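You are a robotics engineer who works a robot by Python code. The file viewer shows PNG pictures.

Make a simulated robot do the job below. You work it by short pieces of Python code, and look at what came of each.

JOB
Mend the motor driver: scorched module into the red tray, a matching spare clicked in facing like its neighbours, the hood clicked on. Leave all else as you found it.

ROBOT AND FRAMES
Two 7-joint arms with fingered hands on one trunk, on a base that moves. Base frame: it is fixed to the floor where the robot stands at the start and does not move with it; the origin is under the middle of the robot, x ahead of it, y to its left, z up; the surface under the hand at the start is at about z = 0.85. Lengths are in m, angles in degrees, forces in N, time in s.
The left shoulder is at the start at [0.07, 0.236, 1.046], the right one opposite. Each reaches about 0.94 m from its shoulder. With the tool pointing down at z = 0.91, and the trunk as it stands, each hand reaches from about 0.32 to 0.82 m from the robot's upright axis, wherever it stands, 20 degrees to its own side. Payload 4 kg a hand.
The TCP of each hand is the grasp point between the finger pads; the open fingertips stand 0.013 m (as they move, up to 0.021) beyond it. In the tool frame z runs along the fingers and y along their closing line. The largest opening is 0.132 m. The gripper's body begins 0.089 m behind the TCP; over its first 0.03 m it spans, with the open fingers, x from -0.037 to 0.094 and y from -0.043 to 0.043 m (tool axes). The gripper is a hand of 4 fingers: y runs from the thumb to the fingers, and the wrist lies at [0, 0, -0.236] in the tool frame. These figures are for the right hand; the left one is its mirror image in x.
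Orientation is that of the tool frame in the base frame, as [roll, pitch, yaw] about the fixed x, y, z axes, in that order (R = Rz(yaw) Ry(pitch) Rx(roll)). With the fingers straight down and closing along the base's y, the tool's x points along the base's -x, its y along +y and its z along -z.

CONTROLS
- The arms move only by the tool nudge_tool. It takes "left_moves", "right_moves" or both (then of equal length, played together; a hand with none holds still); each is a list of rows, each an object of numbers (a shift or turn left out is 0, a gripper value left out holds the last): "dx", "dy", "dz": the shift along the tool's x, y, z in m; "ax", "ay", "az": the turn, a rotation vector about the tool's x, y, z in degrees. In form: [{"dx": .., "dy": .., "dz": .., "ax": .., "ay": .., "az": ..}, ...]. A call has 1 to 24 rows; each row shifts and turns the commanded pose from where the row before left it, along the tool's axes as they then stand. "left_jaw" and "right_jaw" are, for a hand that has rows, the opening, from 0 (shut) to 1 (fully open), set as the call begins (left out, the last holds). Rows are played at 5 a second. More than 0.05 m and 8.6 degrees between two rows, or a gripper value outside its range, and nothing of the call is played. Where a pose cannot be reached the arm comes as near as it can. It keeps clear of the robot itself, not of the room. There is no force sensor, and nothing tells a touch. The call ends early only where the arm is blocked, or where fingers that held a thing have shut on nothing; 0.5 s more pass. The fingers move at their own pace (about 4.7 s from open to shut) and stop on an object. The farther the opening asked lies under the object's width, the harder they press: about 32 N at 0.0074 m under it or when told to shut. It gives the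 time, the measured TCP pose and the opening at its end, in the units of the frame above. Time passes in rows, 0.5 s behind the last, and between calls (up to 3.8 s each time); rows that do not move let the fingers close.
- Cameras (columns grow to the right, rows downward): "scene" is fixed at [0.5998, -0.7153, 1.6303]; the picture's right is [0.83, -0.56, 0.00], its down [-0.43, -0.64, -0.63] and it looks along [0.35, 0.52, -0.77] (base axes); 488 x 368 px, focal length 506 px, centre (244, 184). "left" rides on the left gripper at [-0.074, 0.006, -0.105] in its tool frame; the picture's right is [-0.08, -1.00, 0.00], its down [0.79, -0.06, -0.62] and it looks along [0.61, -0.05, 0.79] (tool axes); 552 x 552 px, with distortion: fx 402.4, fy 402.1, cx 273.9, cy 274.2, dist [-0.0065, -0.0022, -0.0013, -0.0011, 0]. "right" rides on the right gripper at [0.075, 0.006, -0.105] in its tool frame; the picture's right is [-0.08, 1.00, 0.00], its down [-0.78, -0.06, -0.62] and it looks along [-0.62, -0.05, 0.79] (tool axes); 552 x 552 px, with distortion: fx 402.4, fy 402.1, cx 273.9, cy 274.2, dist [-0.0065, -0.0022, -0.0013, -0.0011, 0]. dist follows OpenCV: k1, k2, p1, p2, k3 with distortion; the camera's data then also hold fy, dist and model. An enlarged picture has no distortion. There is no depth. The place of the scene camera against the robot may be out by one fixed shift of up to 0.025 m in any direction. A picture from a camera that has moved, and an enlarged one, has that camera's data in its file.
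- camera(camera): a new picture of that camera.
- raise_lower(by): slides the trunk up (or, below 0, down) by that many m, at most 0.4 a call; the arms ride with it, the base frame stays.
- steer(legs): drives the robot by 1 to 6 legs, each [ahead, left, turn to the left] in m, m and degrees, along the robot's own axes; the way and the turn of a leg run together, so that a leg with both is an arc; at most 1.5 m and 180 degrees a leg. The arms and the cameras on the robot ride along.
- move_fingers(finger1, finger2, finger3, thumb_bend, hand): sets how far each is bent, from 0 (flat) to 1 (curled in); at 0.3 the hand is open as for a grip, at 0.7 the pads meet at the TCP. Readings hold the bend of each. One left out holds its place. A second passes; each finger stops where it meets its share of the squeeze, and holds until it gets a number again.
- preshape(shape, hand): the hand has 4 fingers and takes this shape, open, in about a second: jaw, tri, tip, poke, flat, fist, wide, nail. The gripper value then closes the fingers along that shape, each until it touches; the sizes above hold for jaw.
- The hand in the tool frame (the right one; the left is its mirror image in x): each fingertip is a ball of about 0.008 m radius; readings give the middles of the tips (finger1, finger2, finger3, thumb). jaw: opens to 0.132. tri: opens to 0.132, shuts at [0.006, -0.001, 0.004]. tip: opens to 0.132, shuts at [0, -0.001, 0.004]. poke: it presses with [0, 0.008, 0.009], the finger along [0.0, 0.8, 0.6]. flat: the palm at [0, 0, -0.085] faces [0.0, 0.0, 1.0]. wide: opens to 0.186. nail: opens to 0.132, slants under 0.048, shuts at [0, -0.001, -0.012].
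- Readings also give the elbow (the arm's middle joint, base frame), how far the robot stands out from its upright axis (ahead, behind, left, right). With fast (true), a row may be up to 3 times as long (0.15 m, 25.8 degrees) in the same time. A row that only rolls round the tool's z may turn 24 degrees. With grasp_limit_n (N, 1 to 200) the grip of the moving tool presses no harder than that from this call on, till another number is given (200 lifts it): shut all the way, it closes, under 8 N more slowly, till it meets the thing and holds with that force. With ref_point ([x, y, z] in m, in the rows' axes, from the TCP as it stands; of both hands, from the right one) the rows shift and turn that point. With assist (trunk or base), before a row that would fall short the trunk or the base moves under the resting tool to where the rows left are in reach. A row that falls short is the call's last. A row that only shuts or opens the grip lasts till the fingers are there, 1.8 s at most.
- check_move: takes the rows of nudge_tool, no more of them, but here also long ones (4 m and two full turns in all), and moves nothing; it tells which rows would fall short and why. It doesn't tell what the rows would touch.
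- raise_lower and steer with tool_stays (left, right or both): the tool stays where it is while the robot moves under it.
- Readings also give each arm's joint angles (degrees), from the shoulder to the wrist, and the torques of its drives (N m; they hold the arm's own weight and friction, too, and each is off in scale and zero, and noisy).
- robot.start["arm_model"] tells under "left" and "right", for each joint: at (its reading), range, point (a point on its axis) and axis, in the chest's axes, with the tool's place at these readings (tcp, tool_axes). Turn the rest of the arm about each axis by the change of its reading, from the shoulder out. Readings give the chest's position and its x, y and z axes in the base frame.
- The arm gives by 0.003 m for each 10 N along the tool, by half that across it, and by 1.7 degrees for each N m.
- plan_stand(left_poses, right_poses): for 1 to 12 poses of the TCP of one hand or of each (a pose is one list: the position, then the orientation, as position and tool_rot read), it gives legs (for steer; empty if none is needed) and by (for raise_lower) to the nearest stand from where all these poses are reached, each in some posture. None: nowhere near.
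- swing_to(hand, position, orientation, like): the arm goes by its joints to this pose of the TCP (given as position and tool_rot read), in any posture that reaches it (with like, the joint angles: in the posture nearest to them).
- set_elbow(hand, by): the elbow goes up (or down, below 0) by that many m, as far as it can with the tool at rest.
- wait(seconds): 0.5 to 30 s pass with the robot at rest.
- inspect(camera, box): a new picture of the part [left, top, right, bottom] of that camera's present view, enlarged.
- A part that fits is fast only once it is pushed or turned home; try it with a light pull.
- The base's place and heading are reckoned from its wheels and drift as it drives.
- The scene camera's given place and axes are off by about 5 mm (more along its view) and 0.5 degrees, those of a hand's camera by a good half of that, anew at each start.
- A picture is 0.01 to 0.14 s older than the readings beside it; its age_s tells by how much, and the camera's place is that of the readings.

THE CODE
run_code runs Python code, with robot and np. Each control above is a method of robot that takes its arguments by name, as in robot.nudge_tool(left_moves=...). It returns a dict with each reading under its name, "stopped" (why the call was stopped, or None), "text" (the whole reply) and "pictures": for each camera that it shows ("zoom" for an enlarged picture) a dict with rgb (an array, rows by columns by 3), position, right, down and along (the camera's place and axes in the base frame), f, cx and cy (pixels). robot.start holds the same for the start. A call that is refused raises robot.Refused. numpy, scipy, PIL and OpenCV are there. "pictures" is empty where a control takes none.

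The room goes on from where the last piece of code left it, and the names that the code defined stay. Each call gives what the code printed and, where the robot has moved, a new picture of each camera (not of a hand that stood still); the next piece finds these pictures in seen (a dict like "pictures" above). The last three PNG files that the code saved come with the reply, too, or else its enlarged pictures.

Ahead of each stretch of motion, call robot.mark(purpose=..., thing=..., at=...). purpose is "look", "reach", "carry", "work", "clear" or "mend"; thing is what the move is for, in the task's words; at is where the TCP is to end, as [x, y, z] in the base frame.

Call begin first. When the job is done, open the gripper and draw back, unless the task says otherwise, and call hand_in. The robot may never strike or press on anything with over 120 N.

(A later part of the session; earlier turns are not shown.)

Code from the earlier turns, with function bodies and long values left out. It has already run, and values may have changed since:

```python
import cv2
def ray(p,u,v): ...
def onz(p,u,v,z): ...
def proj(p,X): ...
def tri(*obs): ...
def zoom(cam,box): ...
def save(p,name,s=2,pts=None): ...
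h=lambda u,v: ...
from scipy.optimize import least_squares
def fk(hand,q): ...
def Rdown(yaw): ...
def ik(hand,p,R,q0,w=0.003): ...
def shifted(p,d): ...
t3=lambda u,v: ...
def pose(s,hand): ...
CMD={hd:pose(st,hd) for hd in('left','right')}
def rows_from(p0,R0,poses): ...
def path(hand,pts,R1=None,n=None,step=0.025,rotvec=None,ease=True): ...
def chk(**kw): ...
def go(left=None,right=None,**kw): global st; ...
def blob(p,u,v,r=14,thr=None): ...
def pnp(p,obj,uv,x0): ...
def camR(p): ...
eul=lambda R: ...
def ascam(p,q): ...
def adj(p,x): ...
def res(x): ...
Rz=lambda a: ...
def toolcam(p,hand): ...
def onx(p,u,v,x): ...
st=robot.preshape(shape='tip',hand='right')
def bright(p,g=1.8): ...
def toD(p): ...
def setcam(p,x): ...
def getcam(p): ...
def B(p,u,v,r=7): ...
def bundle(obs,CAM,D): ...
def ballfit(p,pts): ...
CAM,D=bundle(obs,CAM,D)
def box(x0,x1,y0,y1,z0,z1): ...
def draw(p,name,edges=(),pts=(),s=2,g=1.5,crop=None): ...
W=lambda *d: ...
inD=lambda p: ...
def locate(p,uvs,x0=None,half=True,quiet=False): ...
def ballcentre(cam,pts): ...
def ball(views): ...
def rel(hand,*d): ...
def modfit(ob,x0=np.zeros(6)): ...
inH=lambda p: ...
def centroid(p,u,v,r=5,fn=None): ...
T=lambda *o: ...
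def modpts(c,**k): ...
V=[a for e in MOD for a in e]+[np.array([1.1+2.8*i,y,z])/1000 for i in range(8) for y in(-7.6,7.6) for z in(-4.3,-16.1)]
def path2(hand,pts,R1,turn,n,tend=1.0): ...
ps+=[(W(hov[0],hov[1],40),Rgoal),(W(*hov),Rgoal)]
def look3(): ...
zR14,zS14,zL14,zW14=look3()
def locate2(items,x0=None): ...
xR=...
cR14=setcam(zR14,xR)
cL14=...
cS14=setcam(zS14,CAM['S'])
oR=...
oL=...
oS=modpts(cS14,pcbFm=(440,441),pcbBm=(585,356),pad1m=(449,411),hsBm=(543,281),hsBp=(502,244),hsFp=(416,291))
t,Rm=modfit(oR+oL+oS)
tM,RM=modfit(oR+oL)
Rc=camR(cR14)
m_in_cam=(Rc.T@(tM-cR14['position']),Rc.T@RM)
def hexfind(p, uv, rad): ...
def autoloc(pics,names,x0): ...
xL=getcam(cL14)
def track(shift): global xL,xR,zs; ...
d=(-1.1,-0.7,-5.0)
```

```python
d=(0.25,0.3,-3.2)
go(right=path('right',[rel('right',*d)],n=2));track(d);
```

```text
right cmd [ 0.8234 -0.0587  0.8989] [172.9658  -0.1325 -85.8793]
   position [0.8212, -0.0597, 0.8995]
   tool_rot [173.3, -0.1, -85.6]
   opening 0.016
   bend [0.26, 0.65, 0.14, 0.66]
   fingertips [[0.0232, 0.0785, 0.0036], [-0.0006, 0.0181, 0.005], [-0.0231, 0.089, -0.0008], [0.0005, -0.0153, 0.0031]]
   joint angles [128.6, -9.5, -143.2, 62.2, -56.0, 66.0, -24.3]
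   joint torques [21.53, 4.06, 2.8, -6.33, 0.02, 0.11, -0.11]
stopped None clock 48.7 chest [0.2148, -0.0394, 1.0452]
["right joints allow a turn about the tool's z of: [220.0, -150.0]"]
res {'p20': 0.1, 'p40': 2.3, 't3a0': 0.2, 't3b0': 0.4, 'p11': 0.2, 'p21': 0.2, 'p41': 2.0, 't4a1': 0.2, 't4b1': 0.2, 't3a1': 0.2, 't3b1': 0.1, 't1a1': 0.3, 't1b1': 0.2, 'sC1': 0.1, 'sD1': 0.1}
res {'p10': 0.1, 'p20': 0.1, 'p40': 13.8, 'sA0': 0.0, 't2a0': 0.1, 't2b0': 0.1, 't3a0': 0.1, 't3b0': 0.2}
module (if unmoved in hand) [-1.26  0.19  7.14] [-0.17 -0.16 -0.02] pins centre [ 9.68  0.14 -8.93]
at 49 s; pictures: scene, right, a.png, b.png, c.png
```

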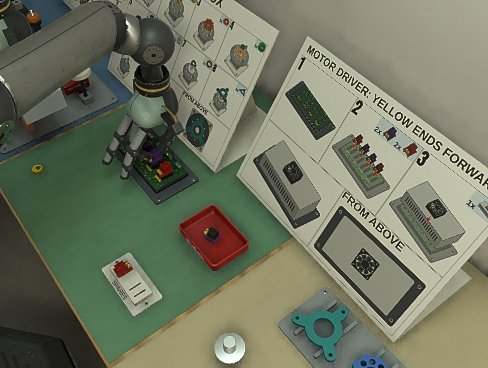

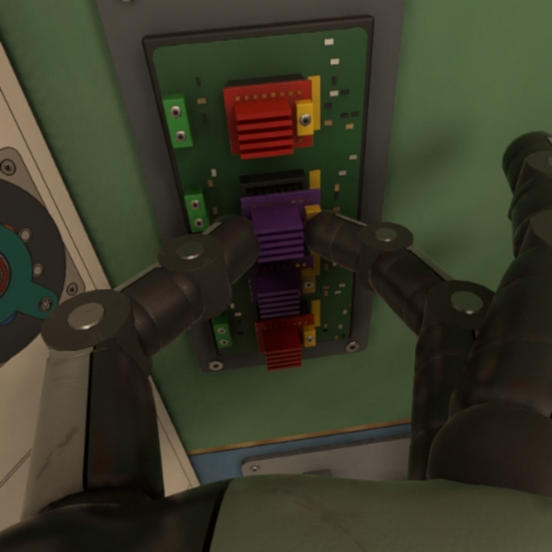

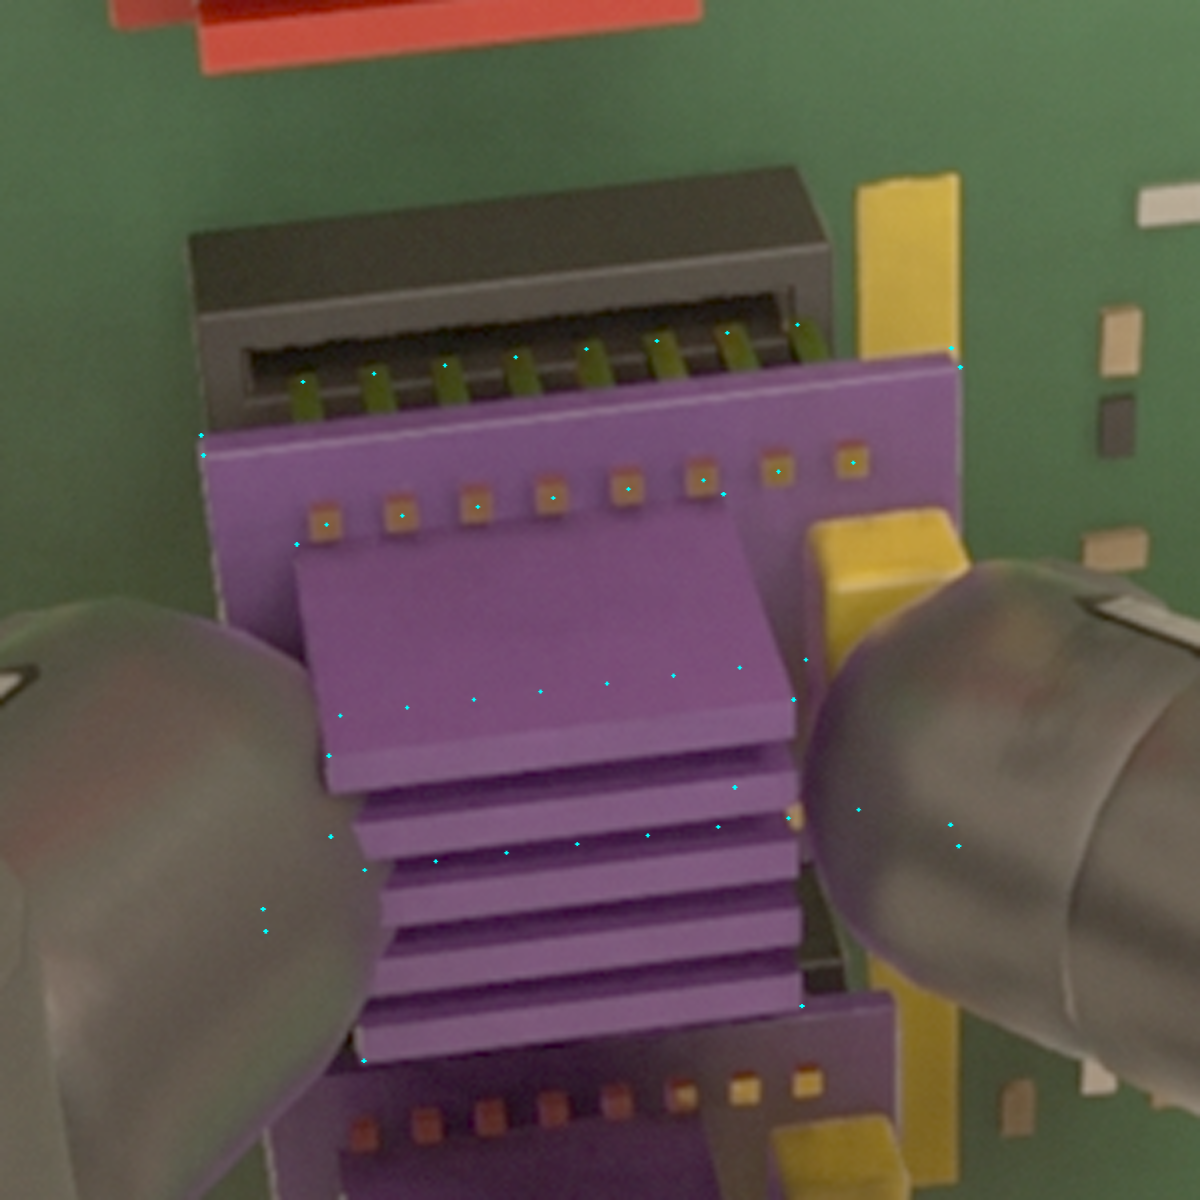

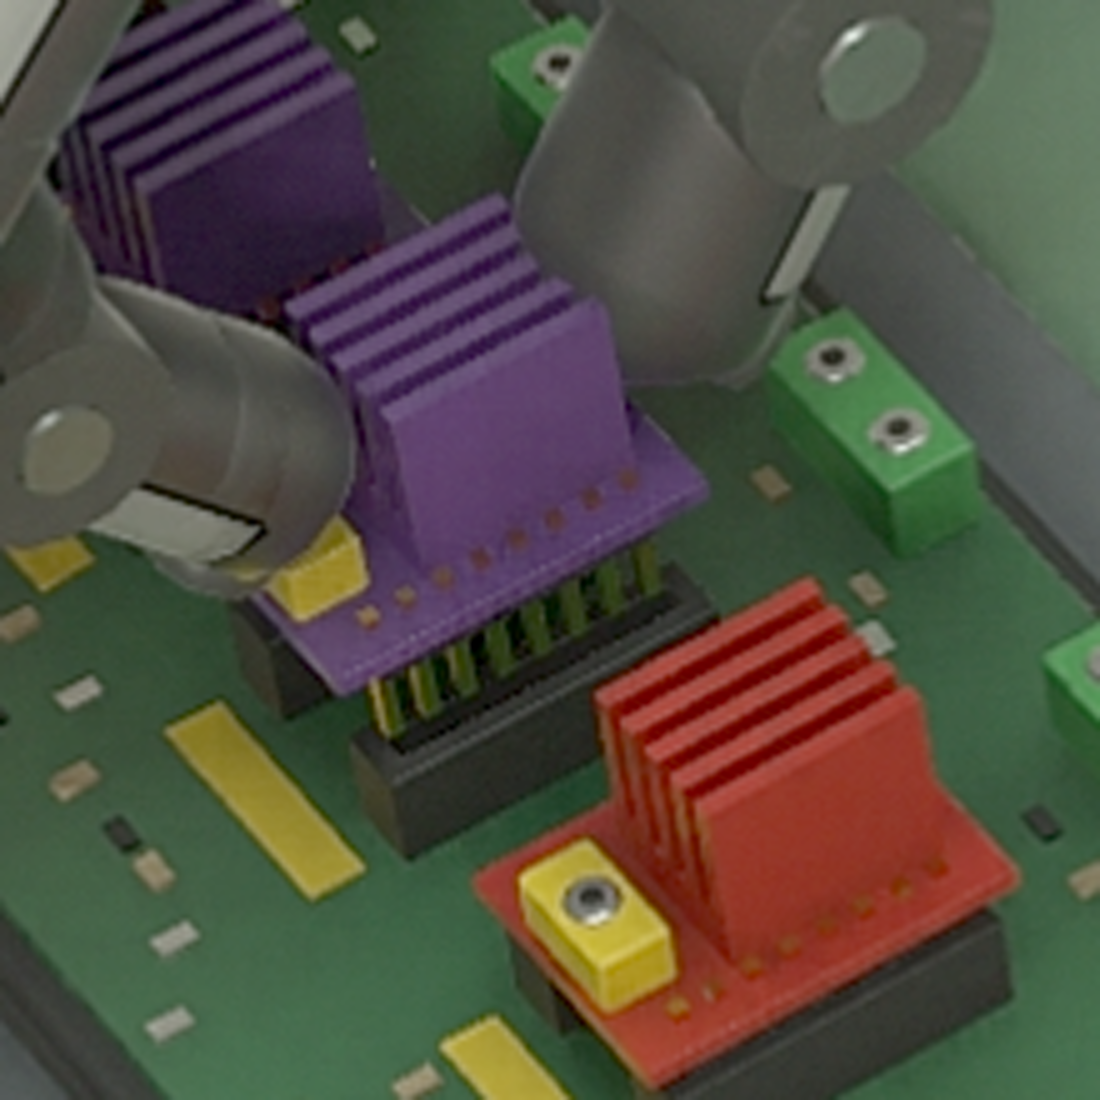

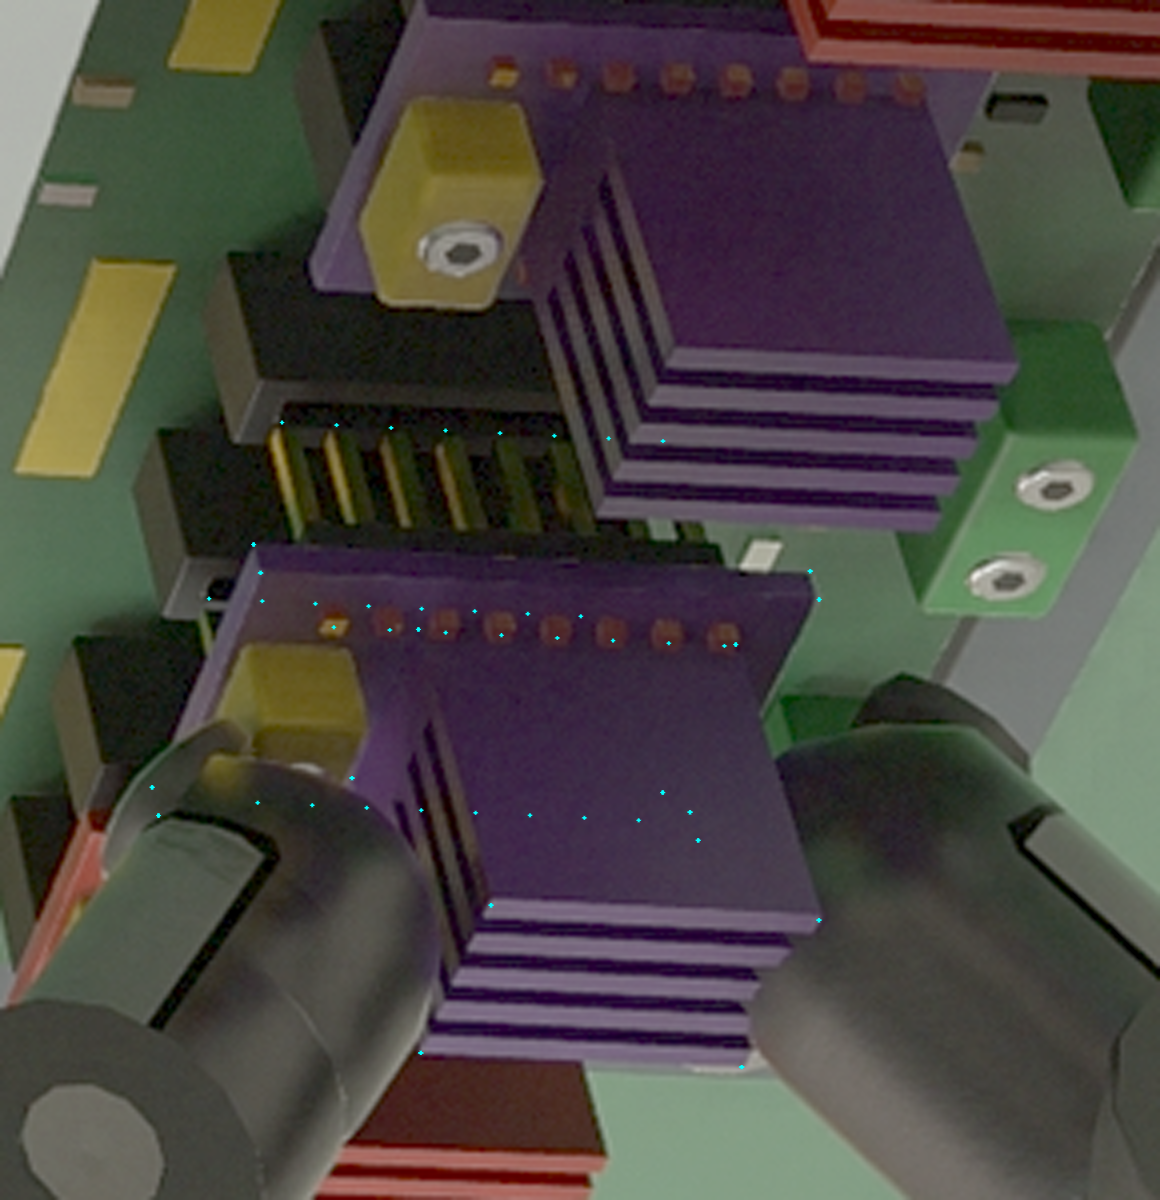

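```python
d=(1.15,0.0,-0.2)
go(right=path('right',[rel('right',*d)],n=1));track(d);
```

```text
right cmd [ 0.8245 -0.0586  0.8987] [172.9658  -0.1325 -85.8793]
   position [0.823, -0.0596, 0.8994]
   tool_rot [173.3, -0.2, -85.6]
   opening 0.016
   bend [0.26, 0.65, 0.14, 0.66]
   fingertips [[0.0232, 0.0785, 0.0036], [-0.0006, 0.0181, 0.005], [-0.0231, 0.089, -0.0008], [0.0005, -0.0153, 0.0031]]
   joint angles [128.5, -9.7, -143.6, 61.6, -55.9, 66.4, -24.5]
   joint torques [21.09, 4.27, 2.46, -6.73, 0.08, 0.2, -0.18]
stopped None clock 49.2 chest [0.2148, -0.0393, 1.0452]
["right joints allow a turn about the tool's z of: [220.0, -150.0]"]
res {'p20': 0.3, 'p40': 2.1, 't3a0': 0.1, 't3b0': 0.0, 'p11': 0.2, 'p21': 0.2, 'p41': 1.9, 't4a1': 0.9, 't4b1': 0.2, 't3a1': 0.2, 't3b1': 0.2, 't1a1': 0.2, 't1b1': 0.1, 'sC1': 0.0, 'sD1': 0.2}
res {'p10': 0.1, 'p20': 0.1, 'p40': 15.2, 'sA0': 0.0, 't2a0': 0.1, 't2b0': 0.1, 't3a0': 0.2, 't3b0': 0.2}
module (if unmoved in hand) [ 0.4  -0.12  7.46] [-0.2  -0.18 -0.04] pins centre [11.35 -0.19 -8.6 ]
at 49 s; pictures: scene, a.png, b.png, c.png
```

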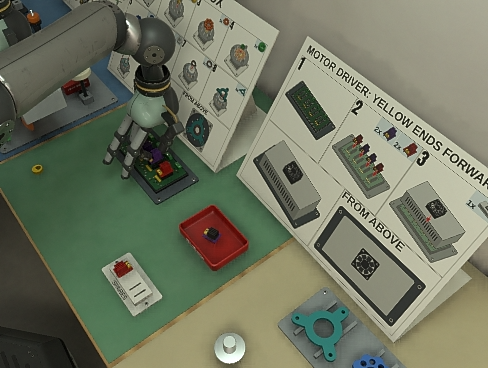

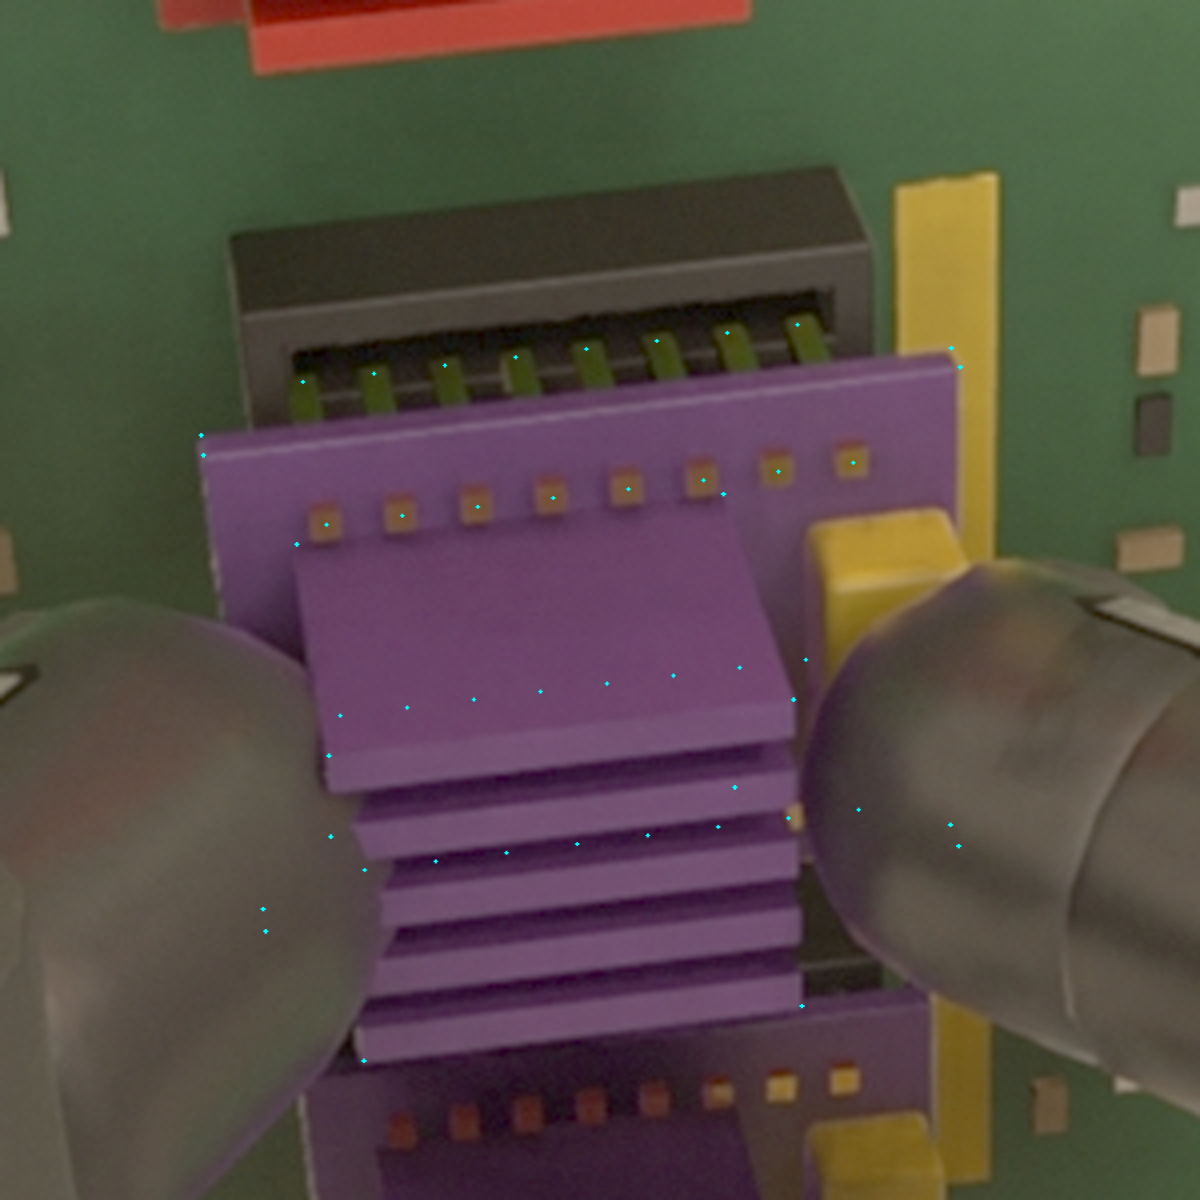

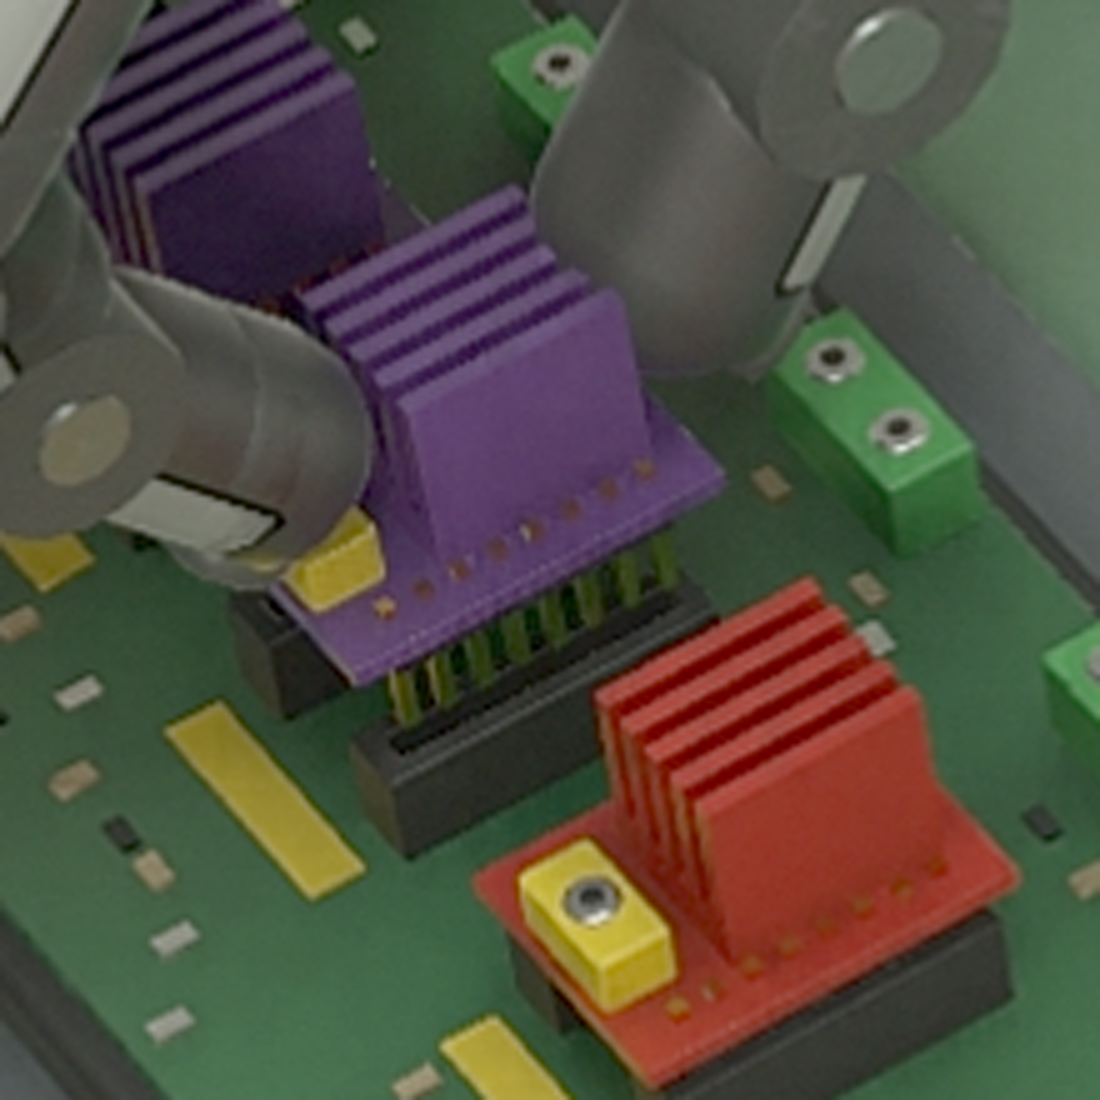

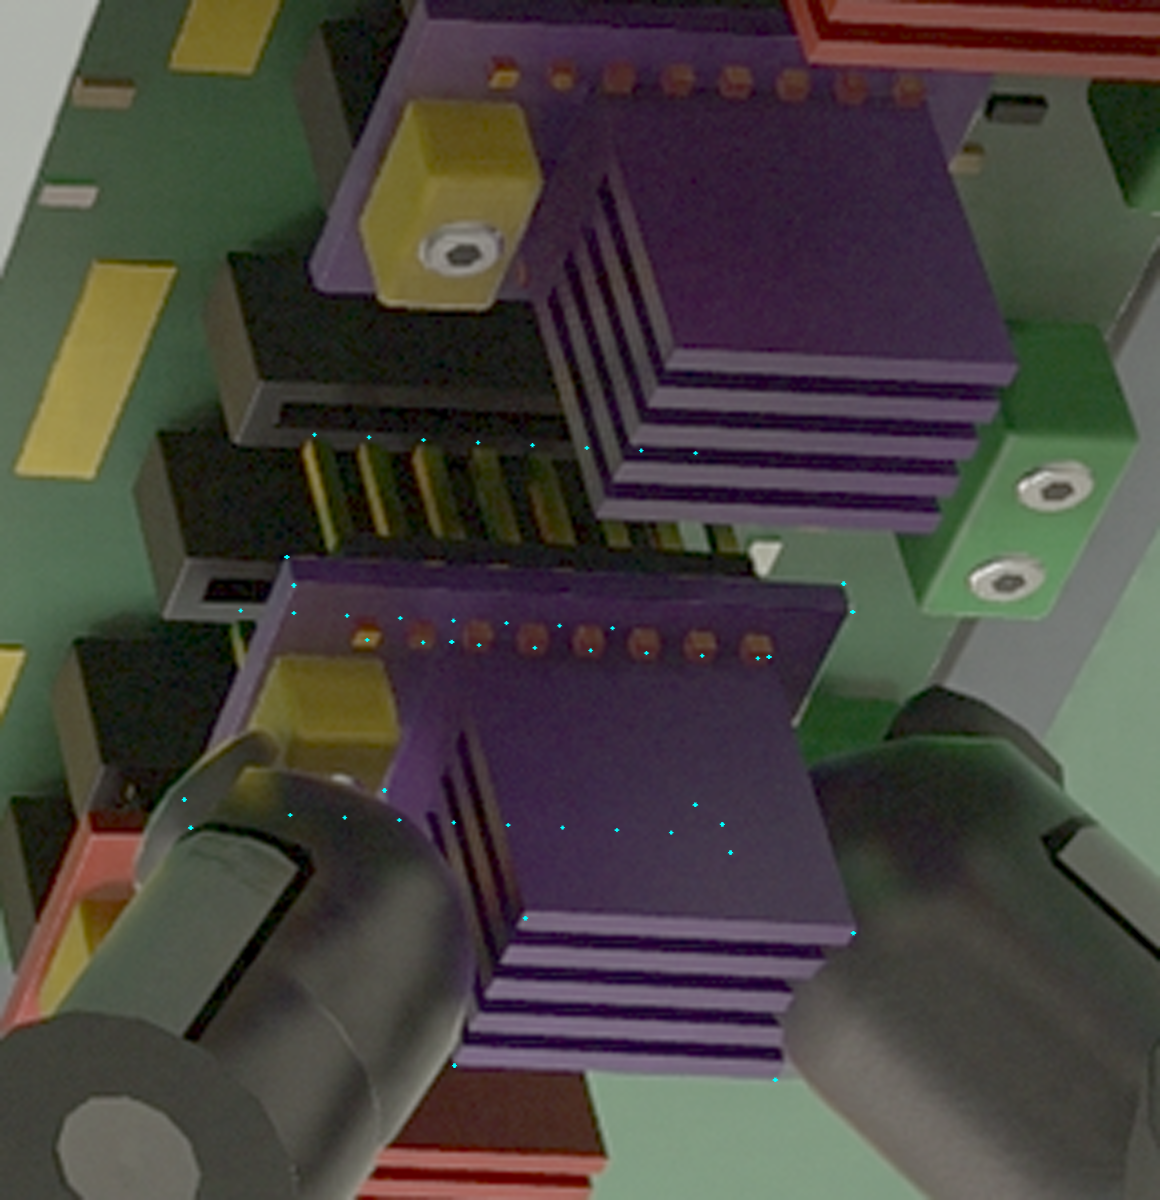

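```python
robot.mark(purpose='work',thing='matching spare',at=[float(v) for v in rel('right',0,0,-11)])
d=(-0.15,0.1,-3.2)
go(right=path('right',[rel('right',*d)],n=3,ease=False));track(d);
```

```text
right cmd [ 0.8244 -0.0585  0.8955] [172.9658  -0.1325 -85.8793]
   position [0.8232, -0.0592, 0.8966]
   tool_rot [173.3, -0.2, -85.6]
   opening 0.016
   bend [0.26, 0.65, 0.14, 0.66]
   fingertips [[0.0232, 0.0785, 0.0036], [-0.0006, 0.0181, 0.005], [-0.0231, 0.089, -0.0008], [0.0005, -0.0153, 0.0031]]
   joint angles [128.2, -9.6, -143.4, 61.7, -55.8, 66.0, -24.4]
   joint torques [19.5, 4.23, 2.72, -5.73, 0.11, 0.03, -0.1]
stopped None clock 50.0 chest [0.2143, -0.0394, 1.0453]
["right joints allow a turn about the tool's z of: [220.0, -150.0]"]
res {'p20': 0.3, 'p40': 2.4, 't3a0': 0.2, 't3b0': 0.1, 'p11': 0.2, 'p21': 0.5, 'p41': 1.9, 't4a1': 0.4, 't4b1': 0.3, 't3a1': 0.2, 't3b1': 0.2, 't1a1': 0.2, 't1b1': 0.4, 'sC1': 0.2, 'sD1': 0.1}
res {'p10': 0.0, 'p20': 8.3, 'p40': 6.6, 'sA0': 2.8, 't2a0': 5.8, 't2b0': 4.3, 't3a0': 3.0, 't3b0': 3.9}
module (if unmoved in hand) [0.3  0.08 4.85] [-0.16 -0.15 -0.03] pins centre [ 11.24   0.03 -11.22]
at 50 s; pictures: scene, a.png, b.png, c.png
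```

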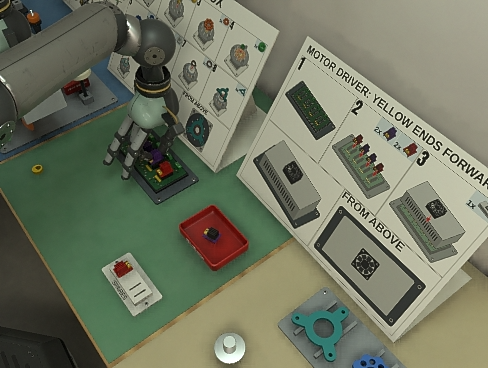

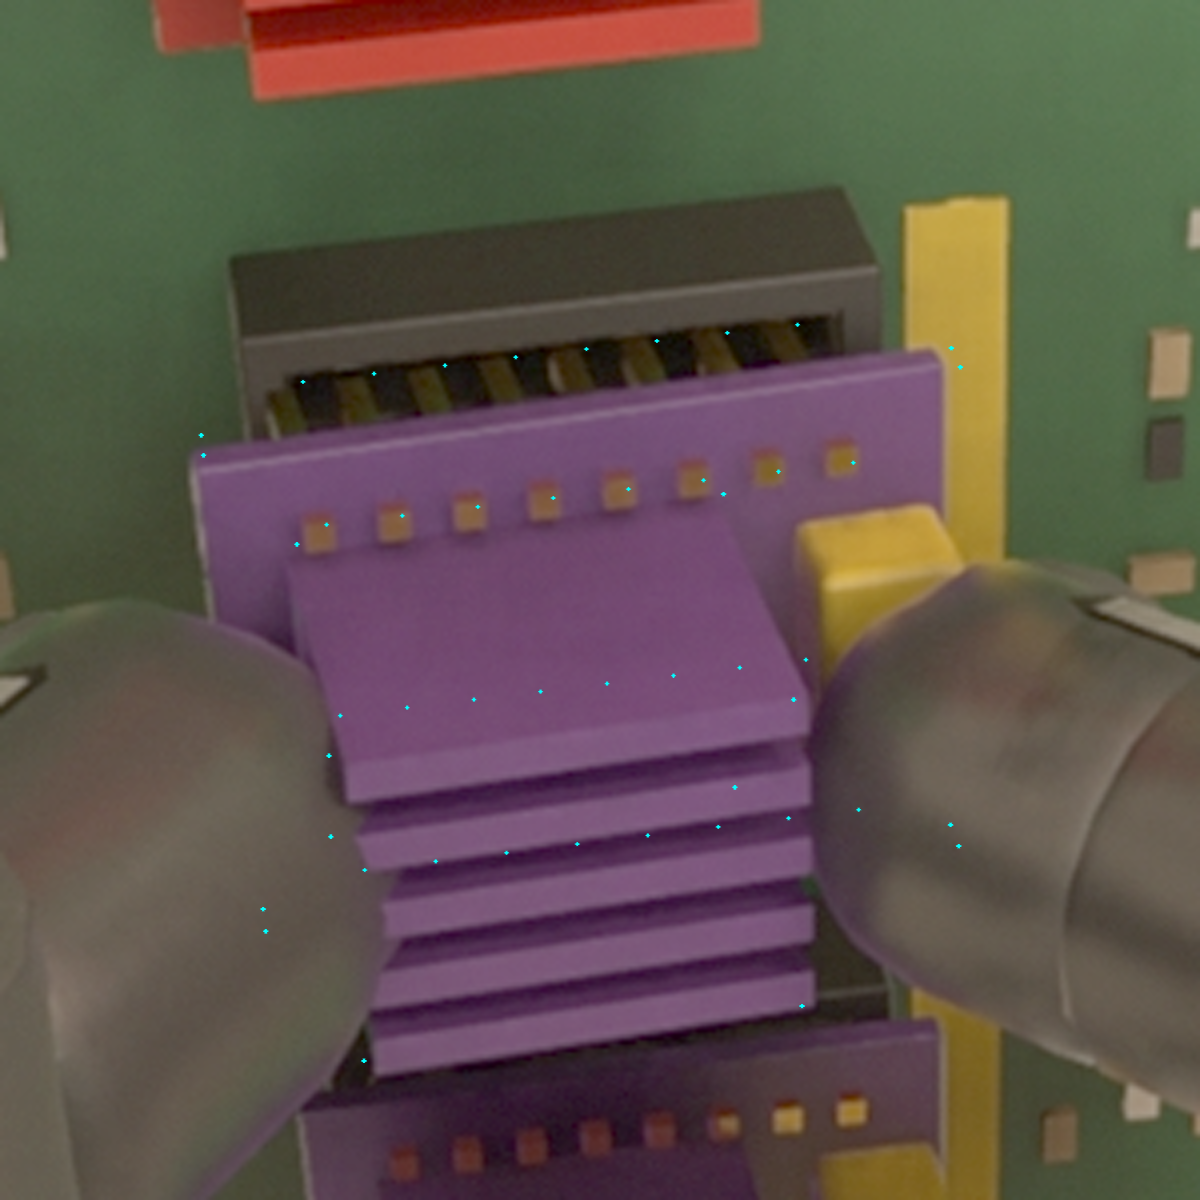

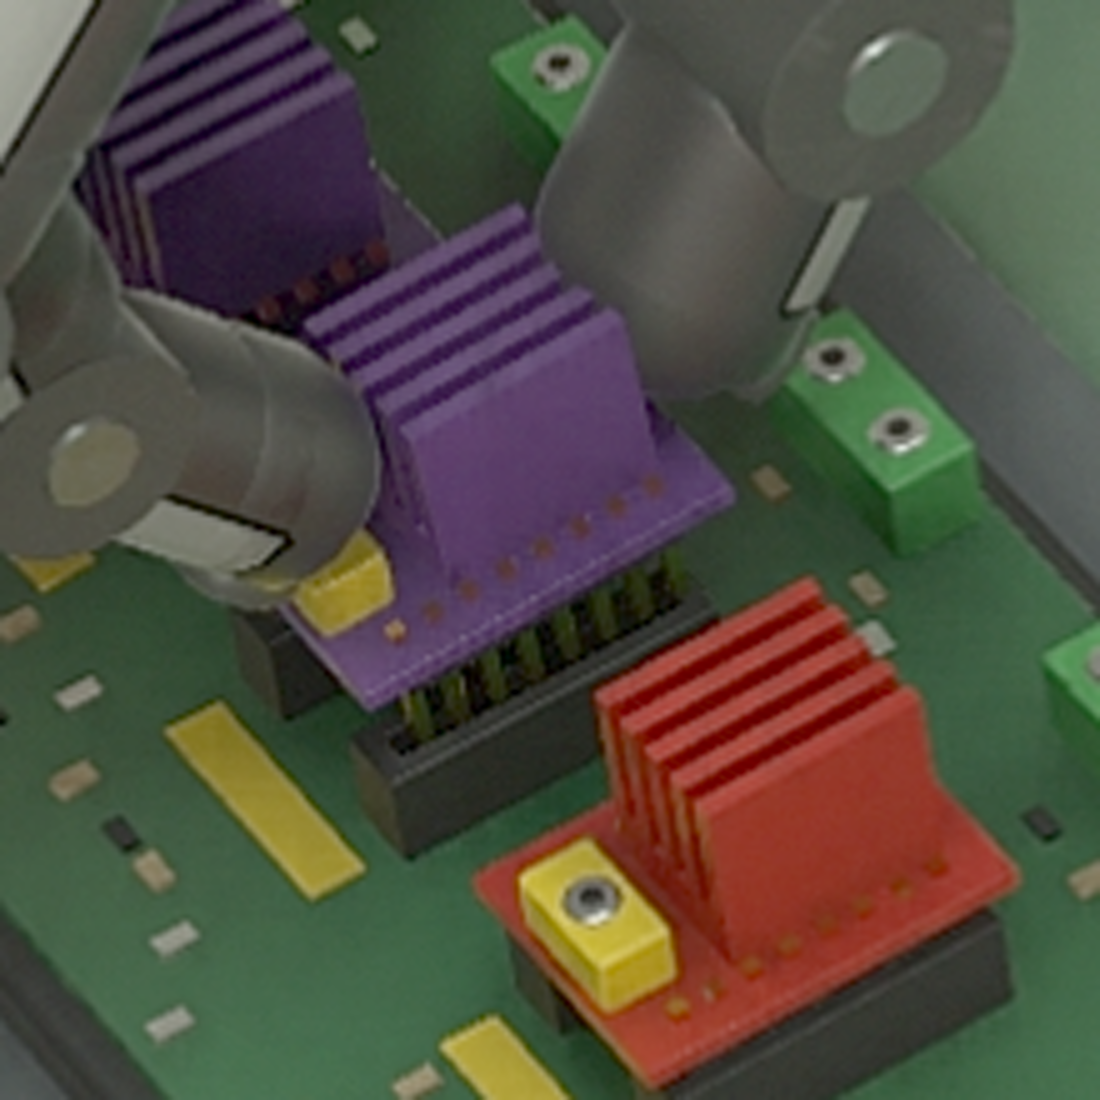

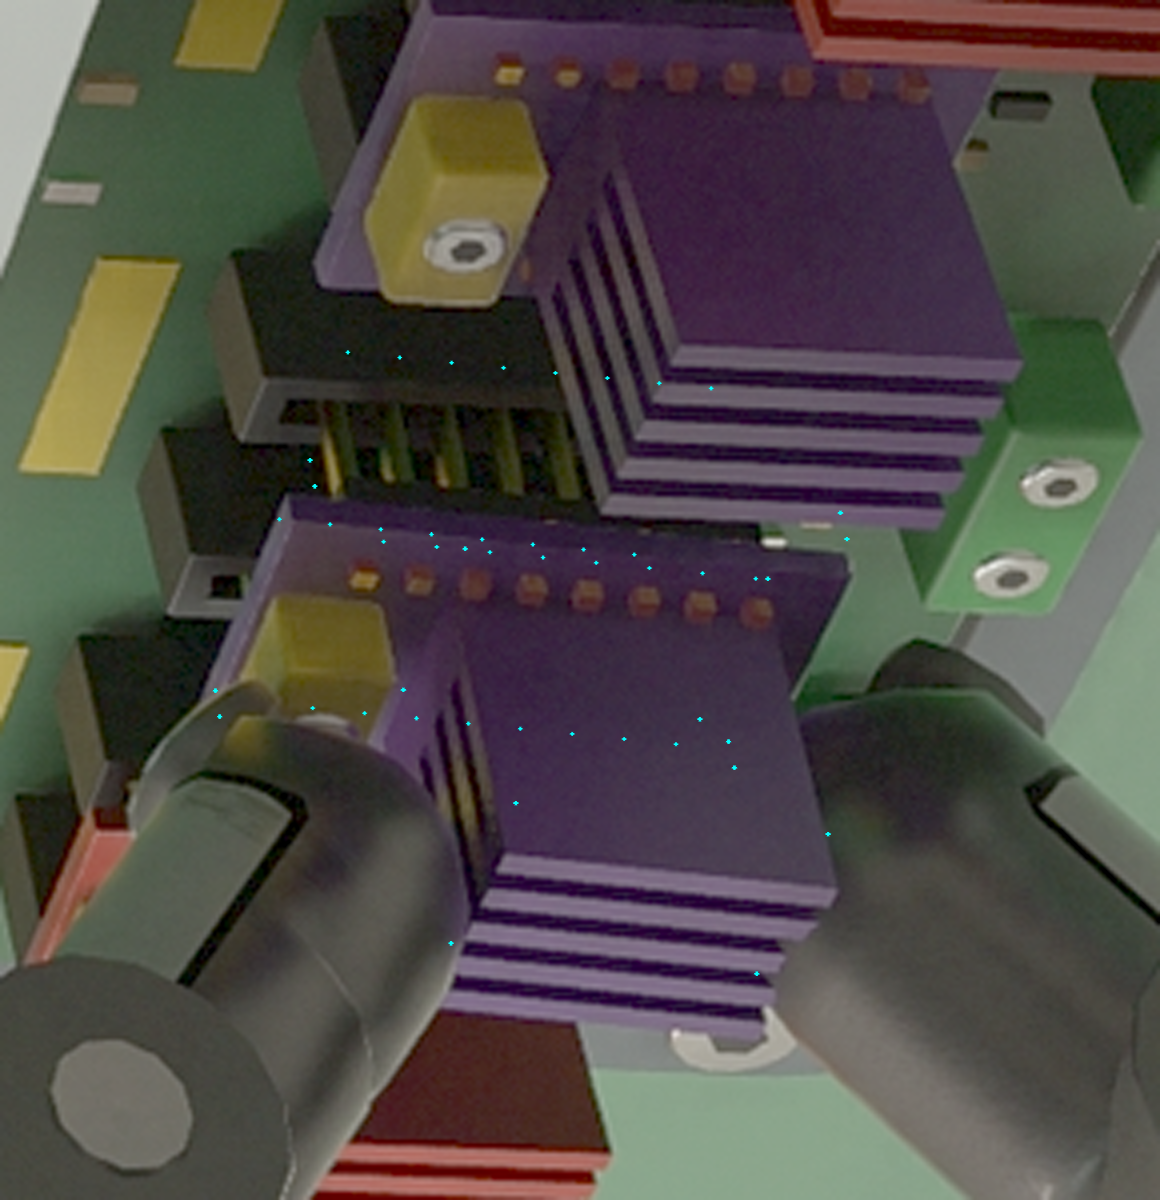

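```python
xL=getcam(cL14)
R_=CMD['right'][1]
go(right=[(rel('right',-0.4,0,1.0),R_),(rel('right',-1.2,0,1.0),R_)]);track((-1.2,0,.6));
```

```text
right cmd [ 0.8232 -0.0586  0.8965] [172.9658  -0.1325 -85.8793]
   position [0.823, -0.0593, 0.8964]
   tool_rot [173.3, -0.1, -85.6]
   opening 0.0159
   bend [0.26, 0.65, 0.14, 0.66]
   fingertips [[0.0232, 0.0785, 0.0036], [-0.0006, 0.0181, 0.005], [-0.0231, 0.089, -0.0008], [0.0005, -0.0153, 0.0031]]
   joint angles [128.3, -9.5, -143.2, 62.0, -55.9, 65.8, -24.3]
   joint torques [20.39, 4.54, 2.79, -5.15, -0.17, 0.39, -0.08]
stopped None clock 50.6 chest [0.2147, -0.0393, 1.0452]
["right joints allow a turn about the tool's z of: [220.0, -150.0]"]
res {'p20': 0.1, 'p40': 2.6, 't3a0': 0.2, 't3b0': 0.1, 'p11': 0.1, 'p21': 0.2, 'p41': 1.9, 't4a1': 0.3, 't4b1': 0.3, 't3a1': 0.2, 't3b1': 0.3, 't1a1': 0.2, 't1b1': 0.1, 'sC1': 0.0, 'sD1': 0.1}
res {'p10': 0.0, 'p20': 8.2, 'p40': 7.3, 'sA0': 6.0, 't2a0': 5.2, 't2b0': 4.2, 't3a0': 3.0, 't3b0': 4.0}
module (if unmoved in hand) [ 0.05 -0.05  4.77] [-0.14 -0.17 -0.02] pins centre [ 11.   -0.1 -11.3]
at 51 s; pictures: scene, a.png, b.png, c.png
```

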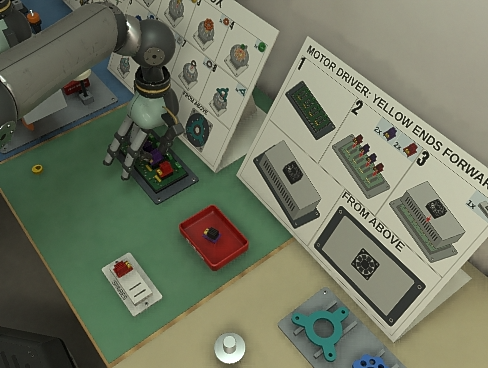

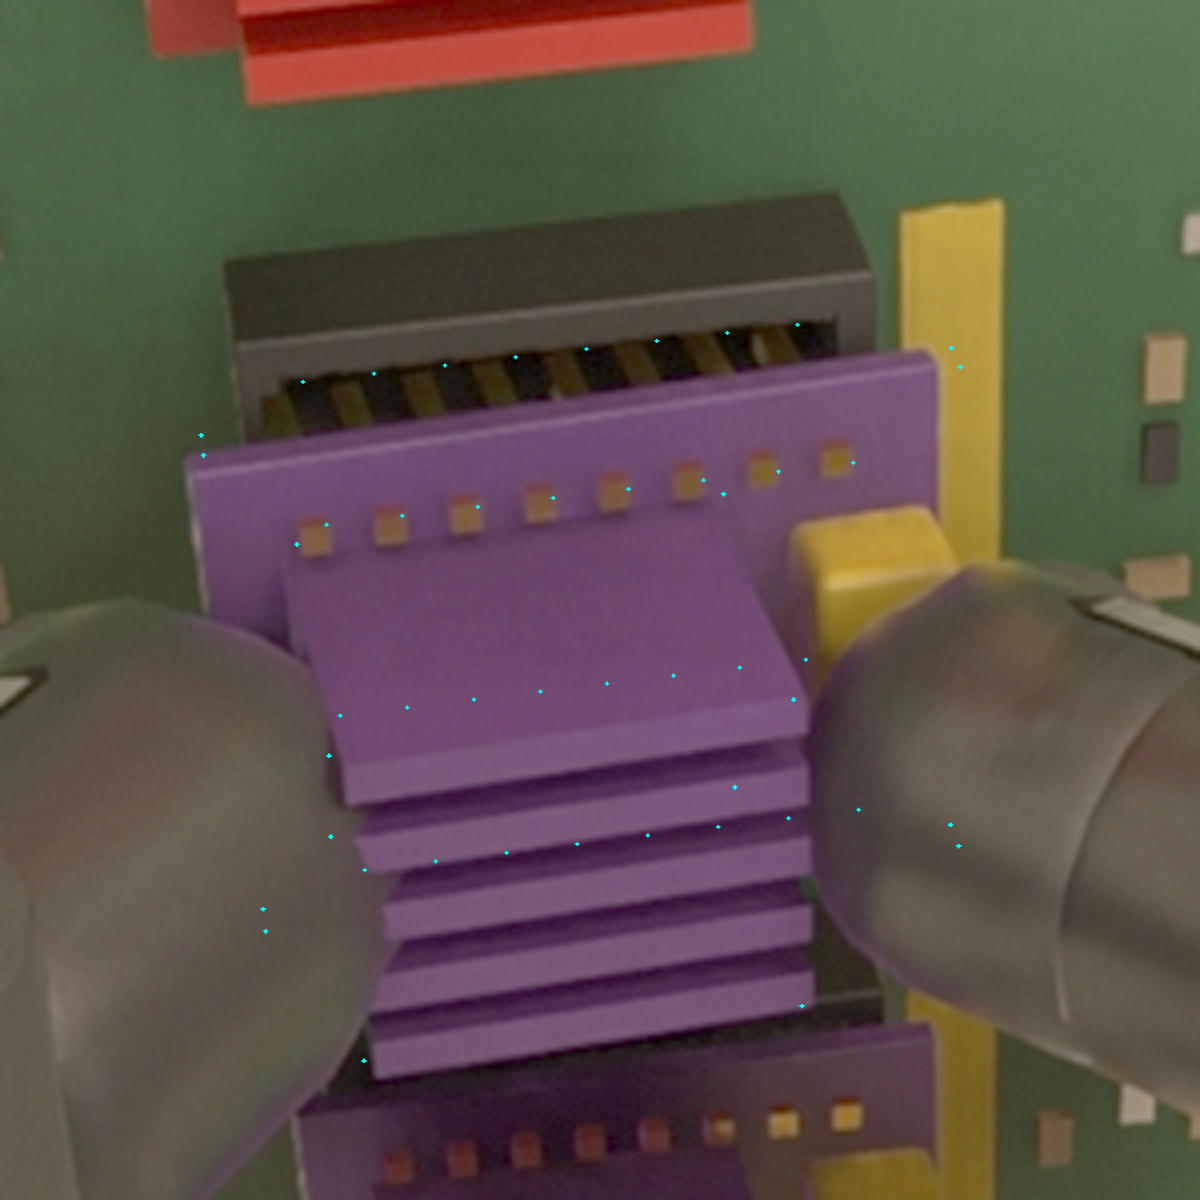

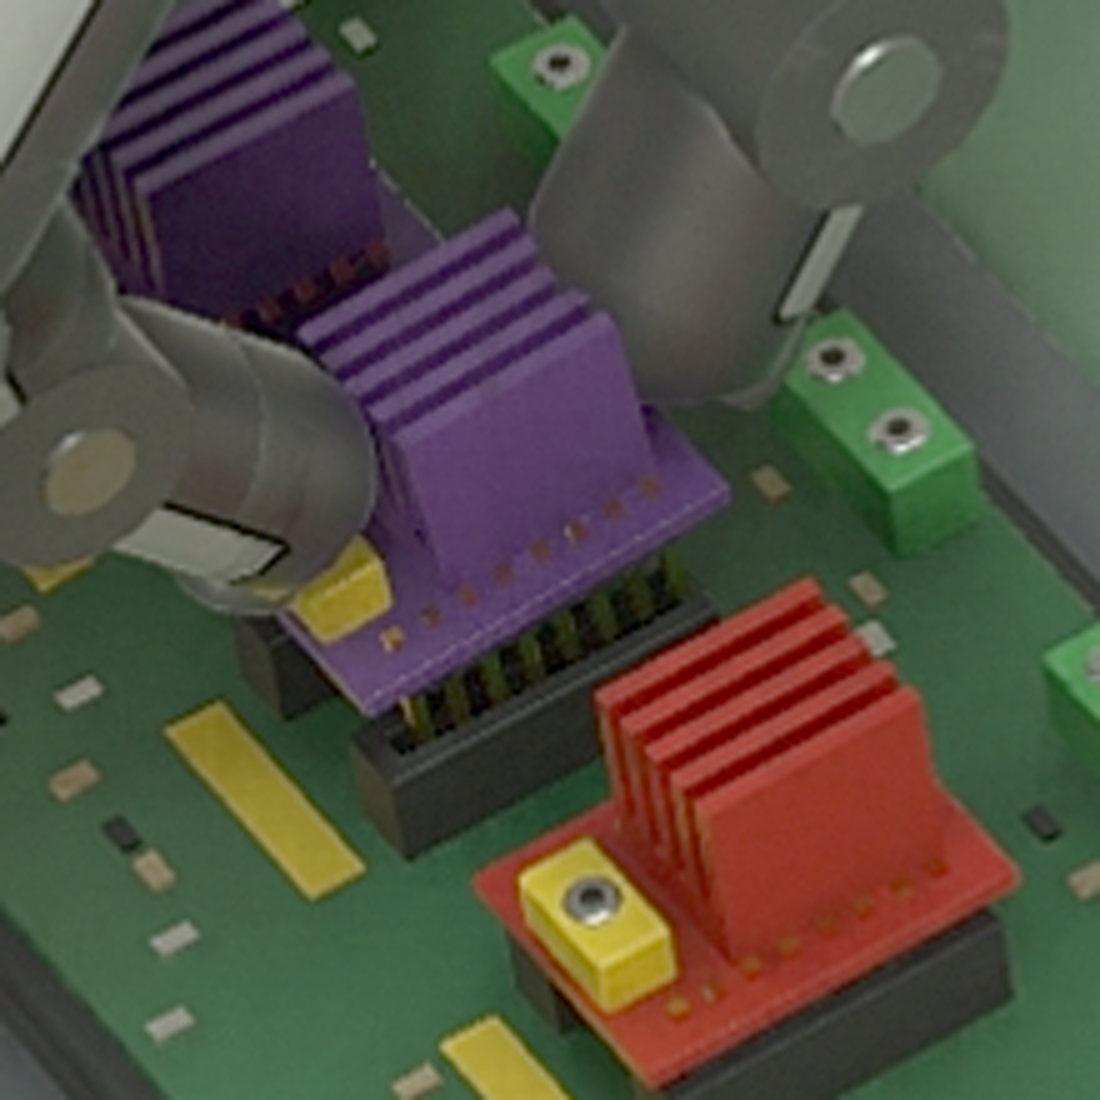

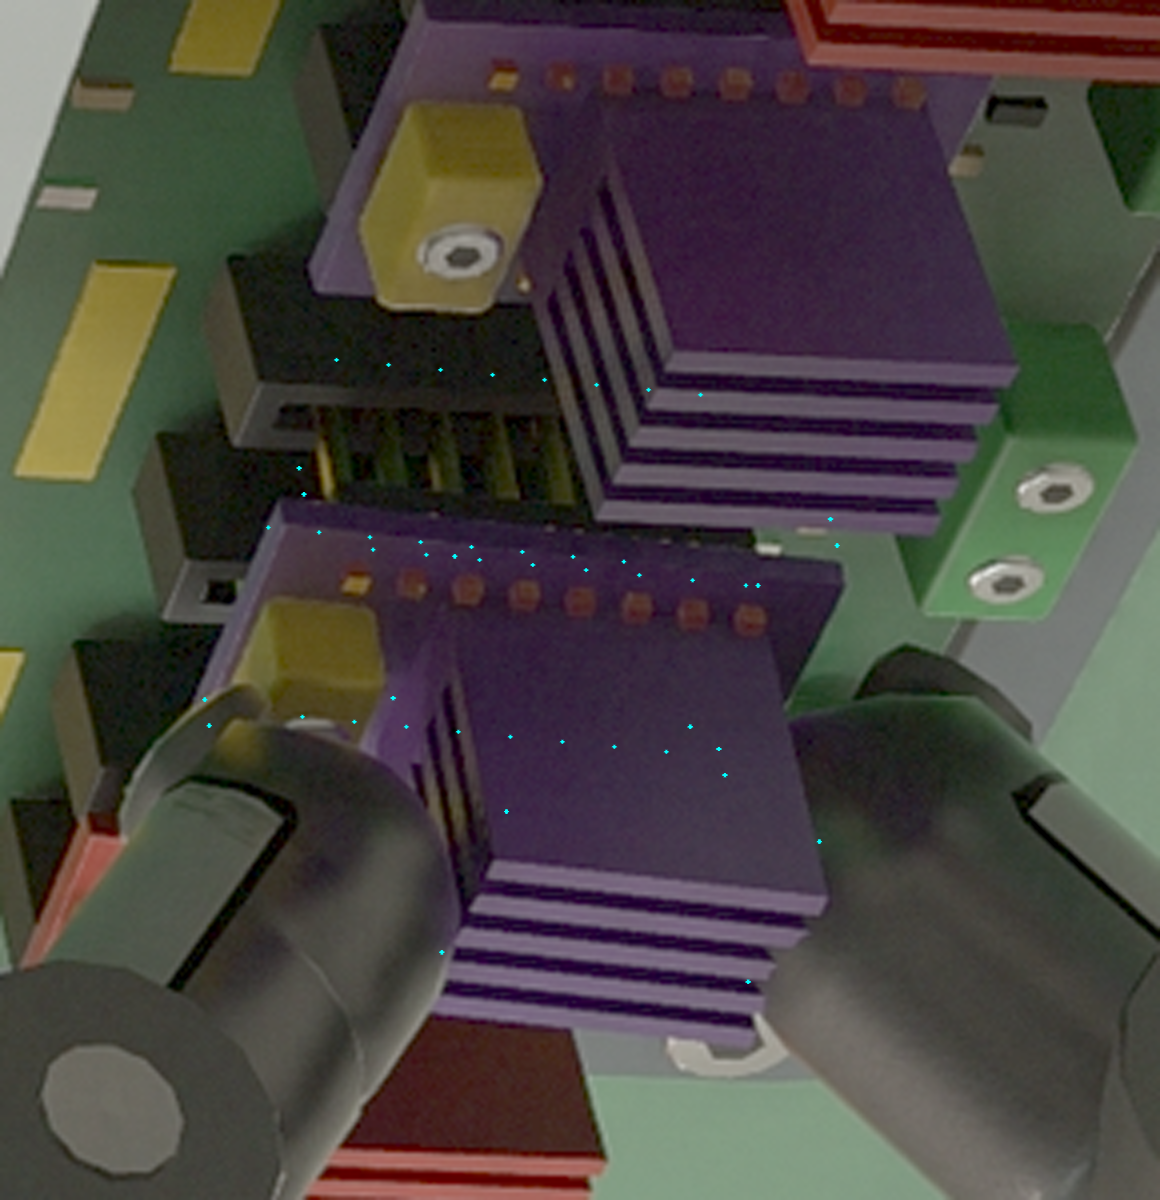

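```python
def track(shift):
    global xR,xL,zs
    zs=[zoom('right',[170,85,400,315]),zoom('scene',[115,125,196,186]),zoom('left',[325,335,445,455]),zoom('right',[130,90,430,390])]
    x0=xR.copy();x0[:3]+=np.array(shift)/1000
    xR=autoloc([zs[0],zs[3]],['p1','p2','t4a','t4b','t3a','t3b','t1a','t1b','sC','sD'],x0)
    xL=autoloc([zs[2]],['p1','p2','sA','t2a','t2b','t3a'],getcam(cL14))
    c=setcam(zs[0],xR);Rc=camR(c);t=c['position']+Rc@m_in_cam[0];R=Rc@m_in_cam[1]
    print('module (if unmoved in hand)',np.round(1000*t,2),np.round(eul(R),2),'pins centre',np.round(1000*(t+R@np.array([.0109,0,-.0161])),2))
    P=[t+R@v for v in V]
    draw(c,'a.png',pts=P,g=1.8,s=4,crop=[120,160,420,460]);draw(setcam(zs[1],CAM['S']),'b.png',g=1.7,s=5,crop=[150,100,370,320]);draw(setcam(zs[2],xL),'c.png',pts=P,g=2,s=4,crop=[200,170,490,470])
    return t,R
d=(-0.2,0,1.8)
go(right=path('right',[rel('right',*d)],n=2,ease=False));track((-1,0,1.5));
```

```text
right cmd [ 0.823  -0.0586  0.8983] [172.9658  -0.1325 -85.8793]
   position [0.8215, -0.0604, 0.8978]
   tool_rot [173.3, -0.2, -85.6]
   opening 0.0149
   bend [0.26, 0.66, 0.14, 0.66]
   fingertips [[0.0232, 0.0785, 0.0036], [0.0002, 0.0148, 0.0045], [-0.0231, 0.089, -0.0008], [0.0005, -0.0153, 0.0031]]
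   joint angles [128.6, -9.3, -143.1, 62.3, -56.0, 65.8, -24.3]
   joint torques [21.88, 4.97, 2.95, -5.92, -0.17, 0.29, -0.11]
stopped None clock 51.5 chest [0.2149, -0.0393, 1.0452]
["right joints allow a turn about the tool's z of: [220.0, -150.0]"]
res {'p20': 0.1, 't3a0': 0.1, 't3b0': 0.2, 'p11': 0.2, 'p21': 0.0, 't4a1': 0.3, 't4b1': 0.3, 't3a1': 0.2, 't3b1': 0.1, 't1a1': 0.3, 't1b1': 0.2, 'sC1': 0.2, 'sD1': 0.3}
res {'p10': 0.0, 'p20': 0.0, 'sA0': 0.0, 't2a0': 0.1, 't2b0': 0.2, 't3a0': 0.1}
module (if unmoved in hand) [-1.03 -0.11  6.04] [-0.25 -0.19 -0.04] pins centre [  9.92  -0.19 -10.02]
at 51 s; pictures: scene, a.png, b.png, c.png
```

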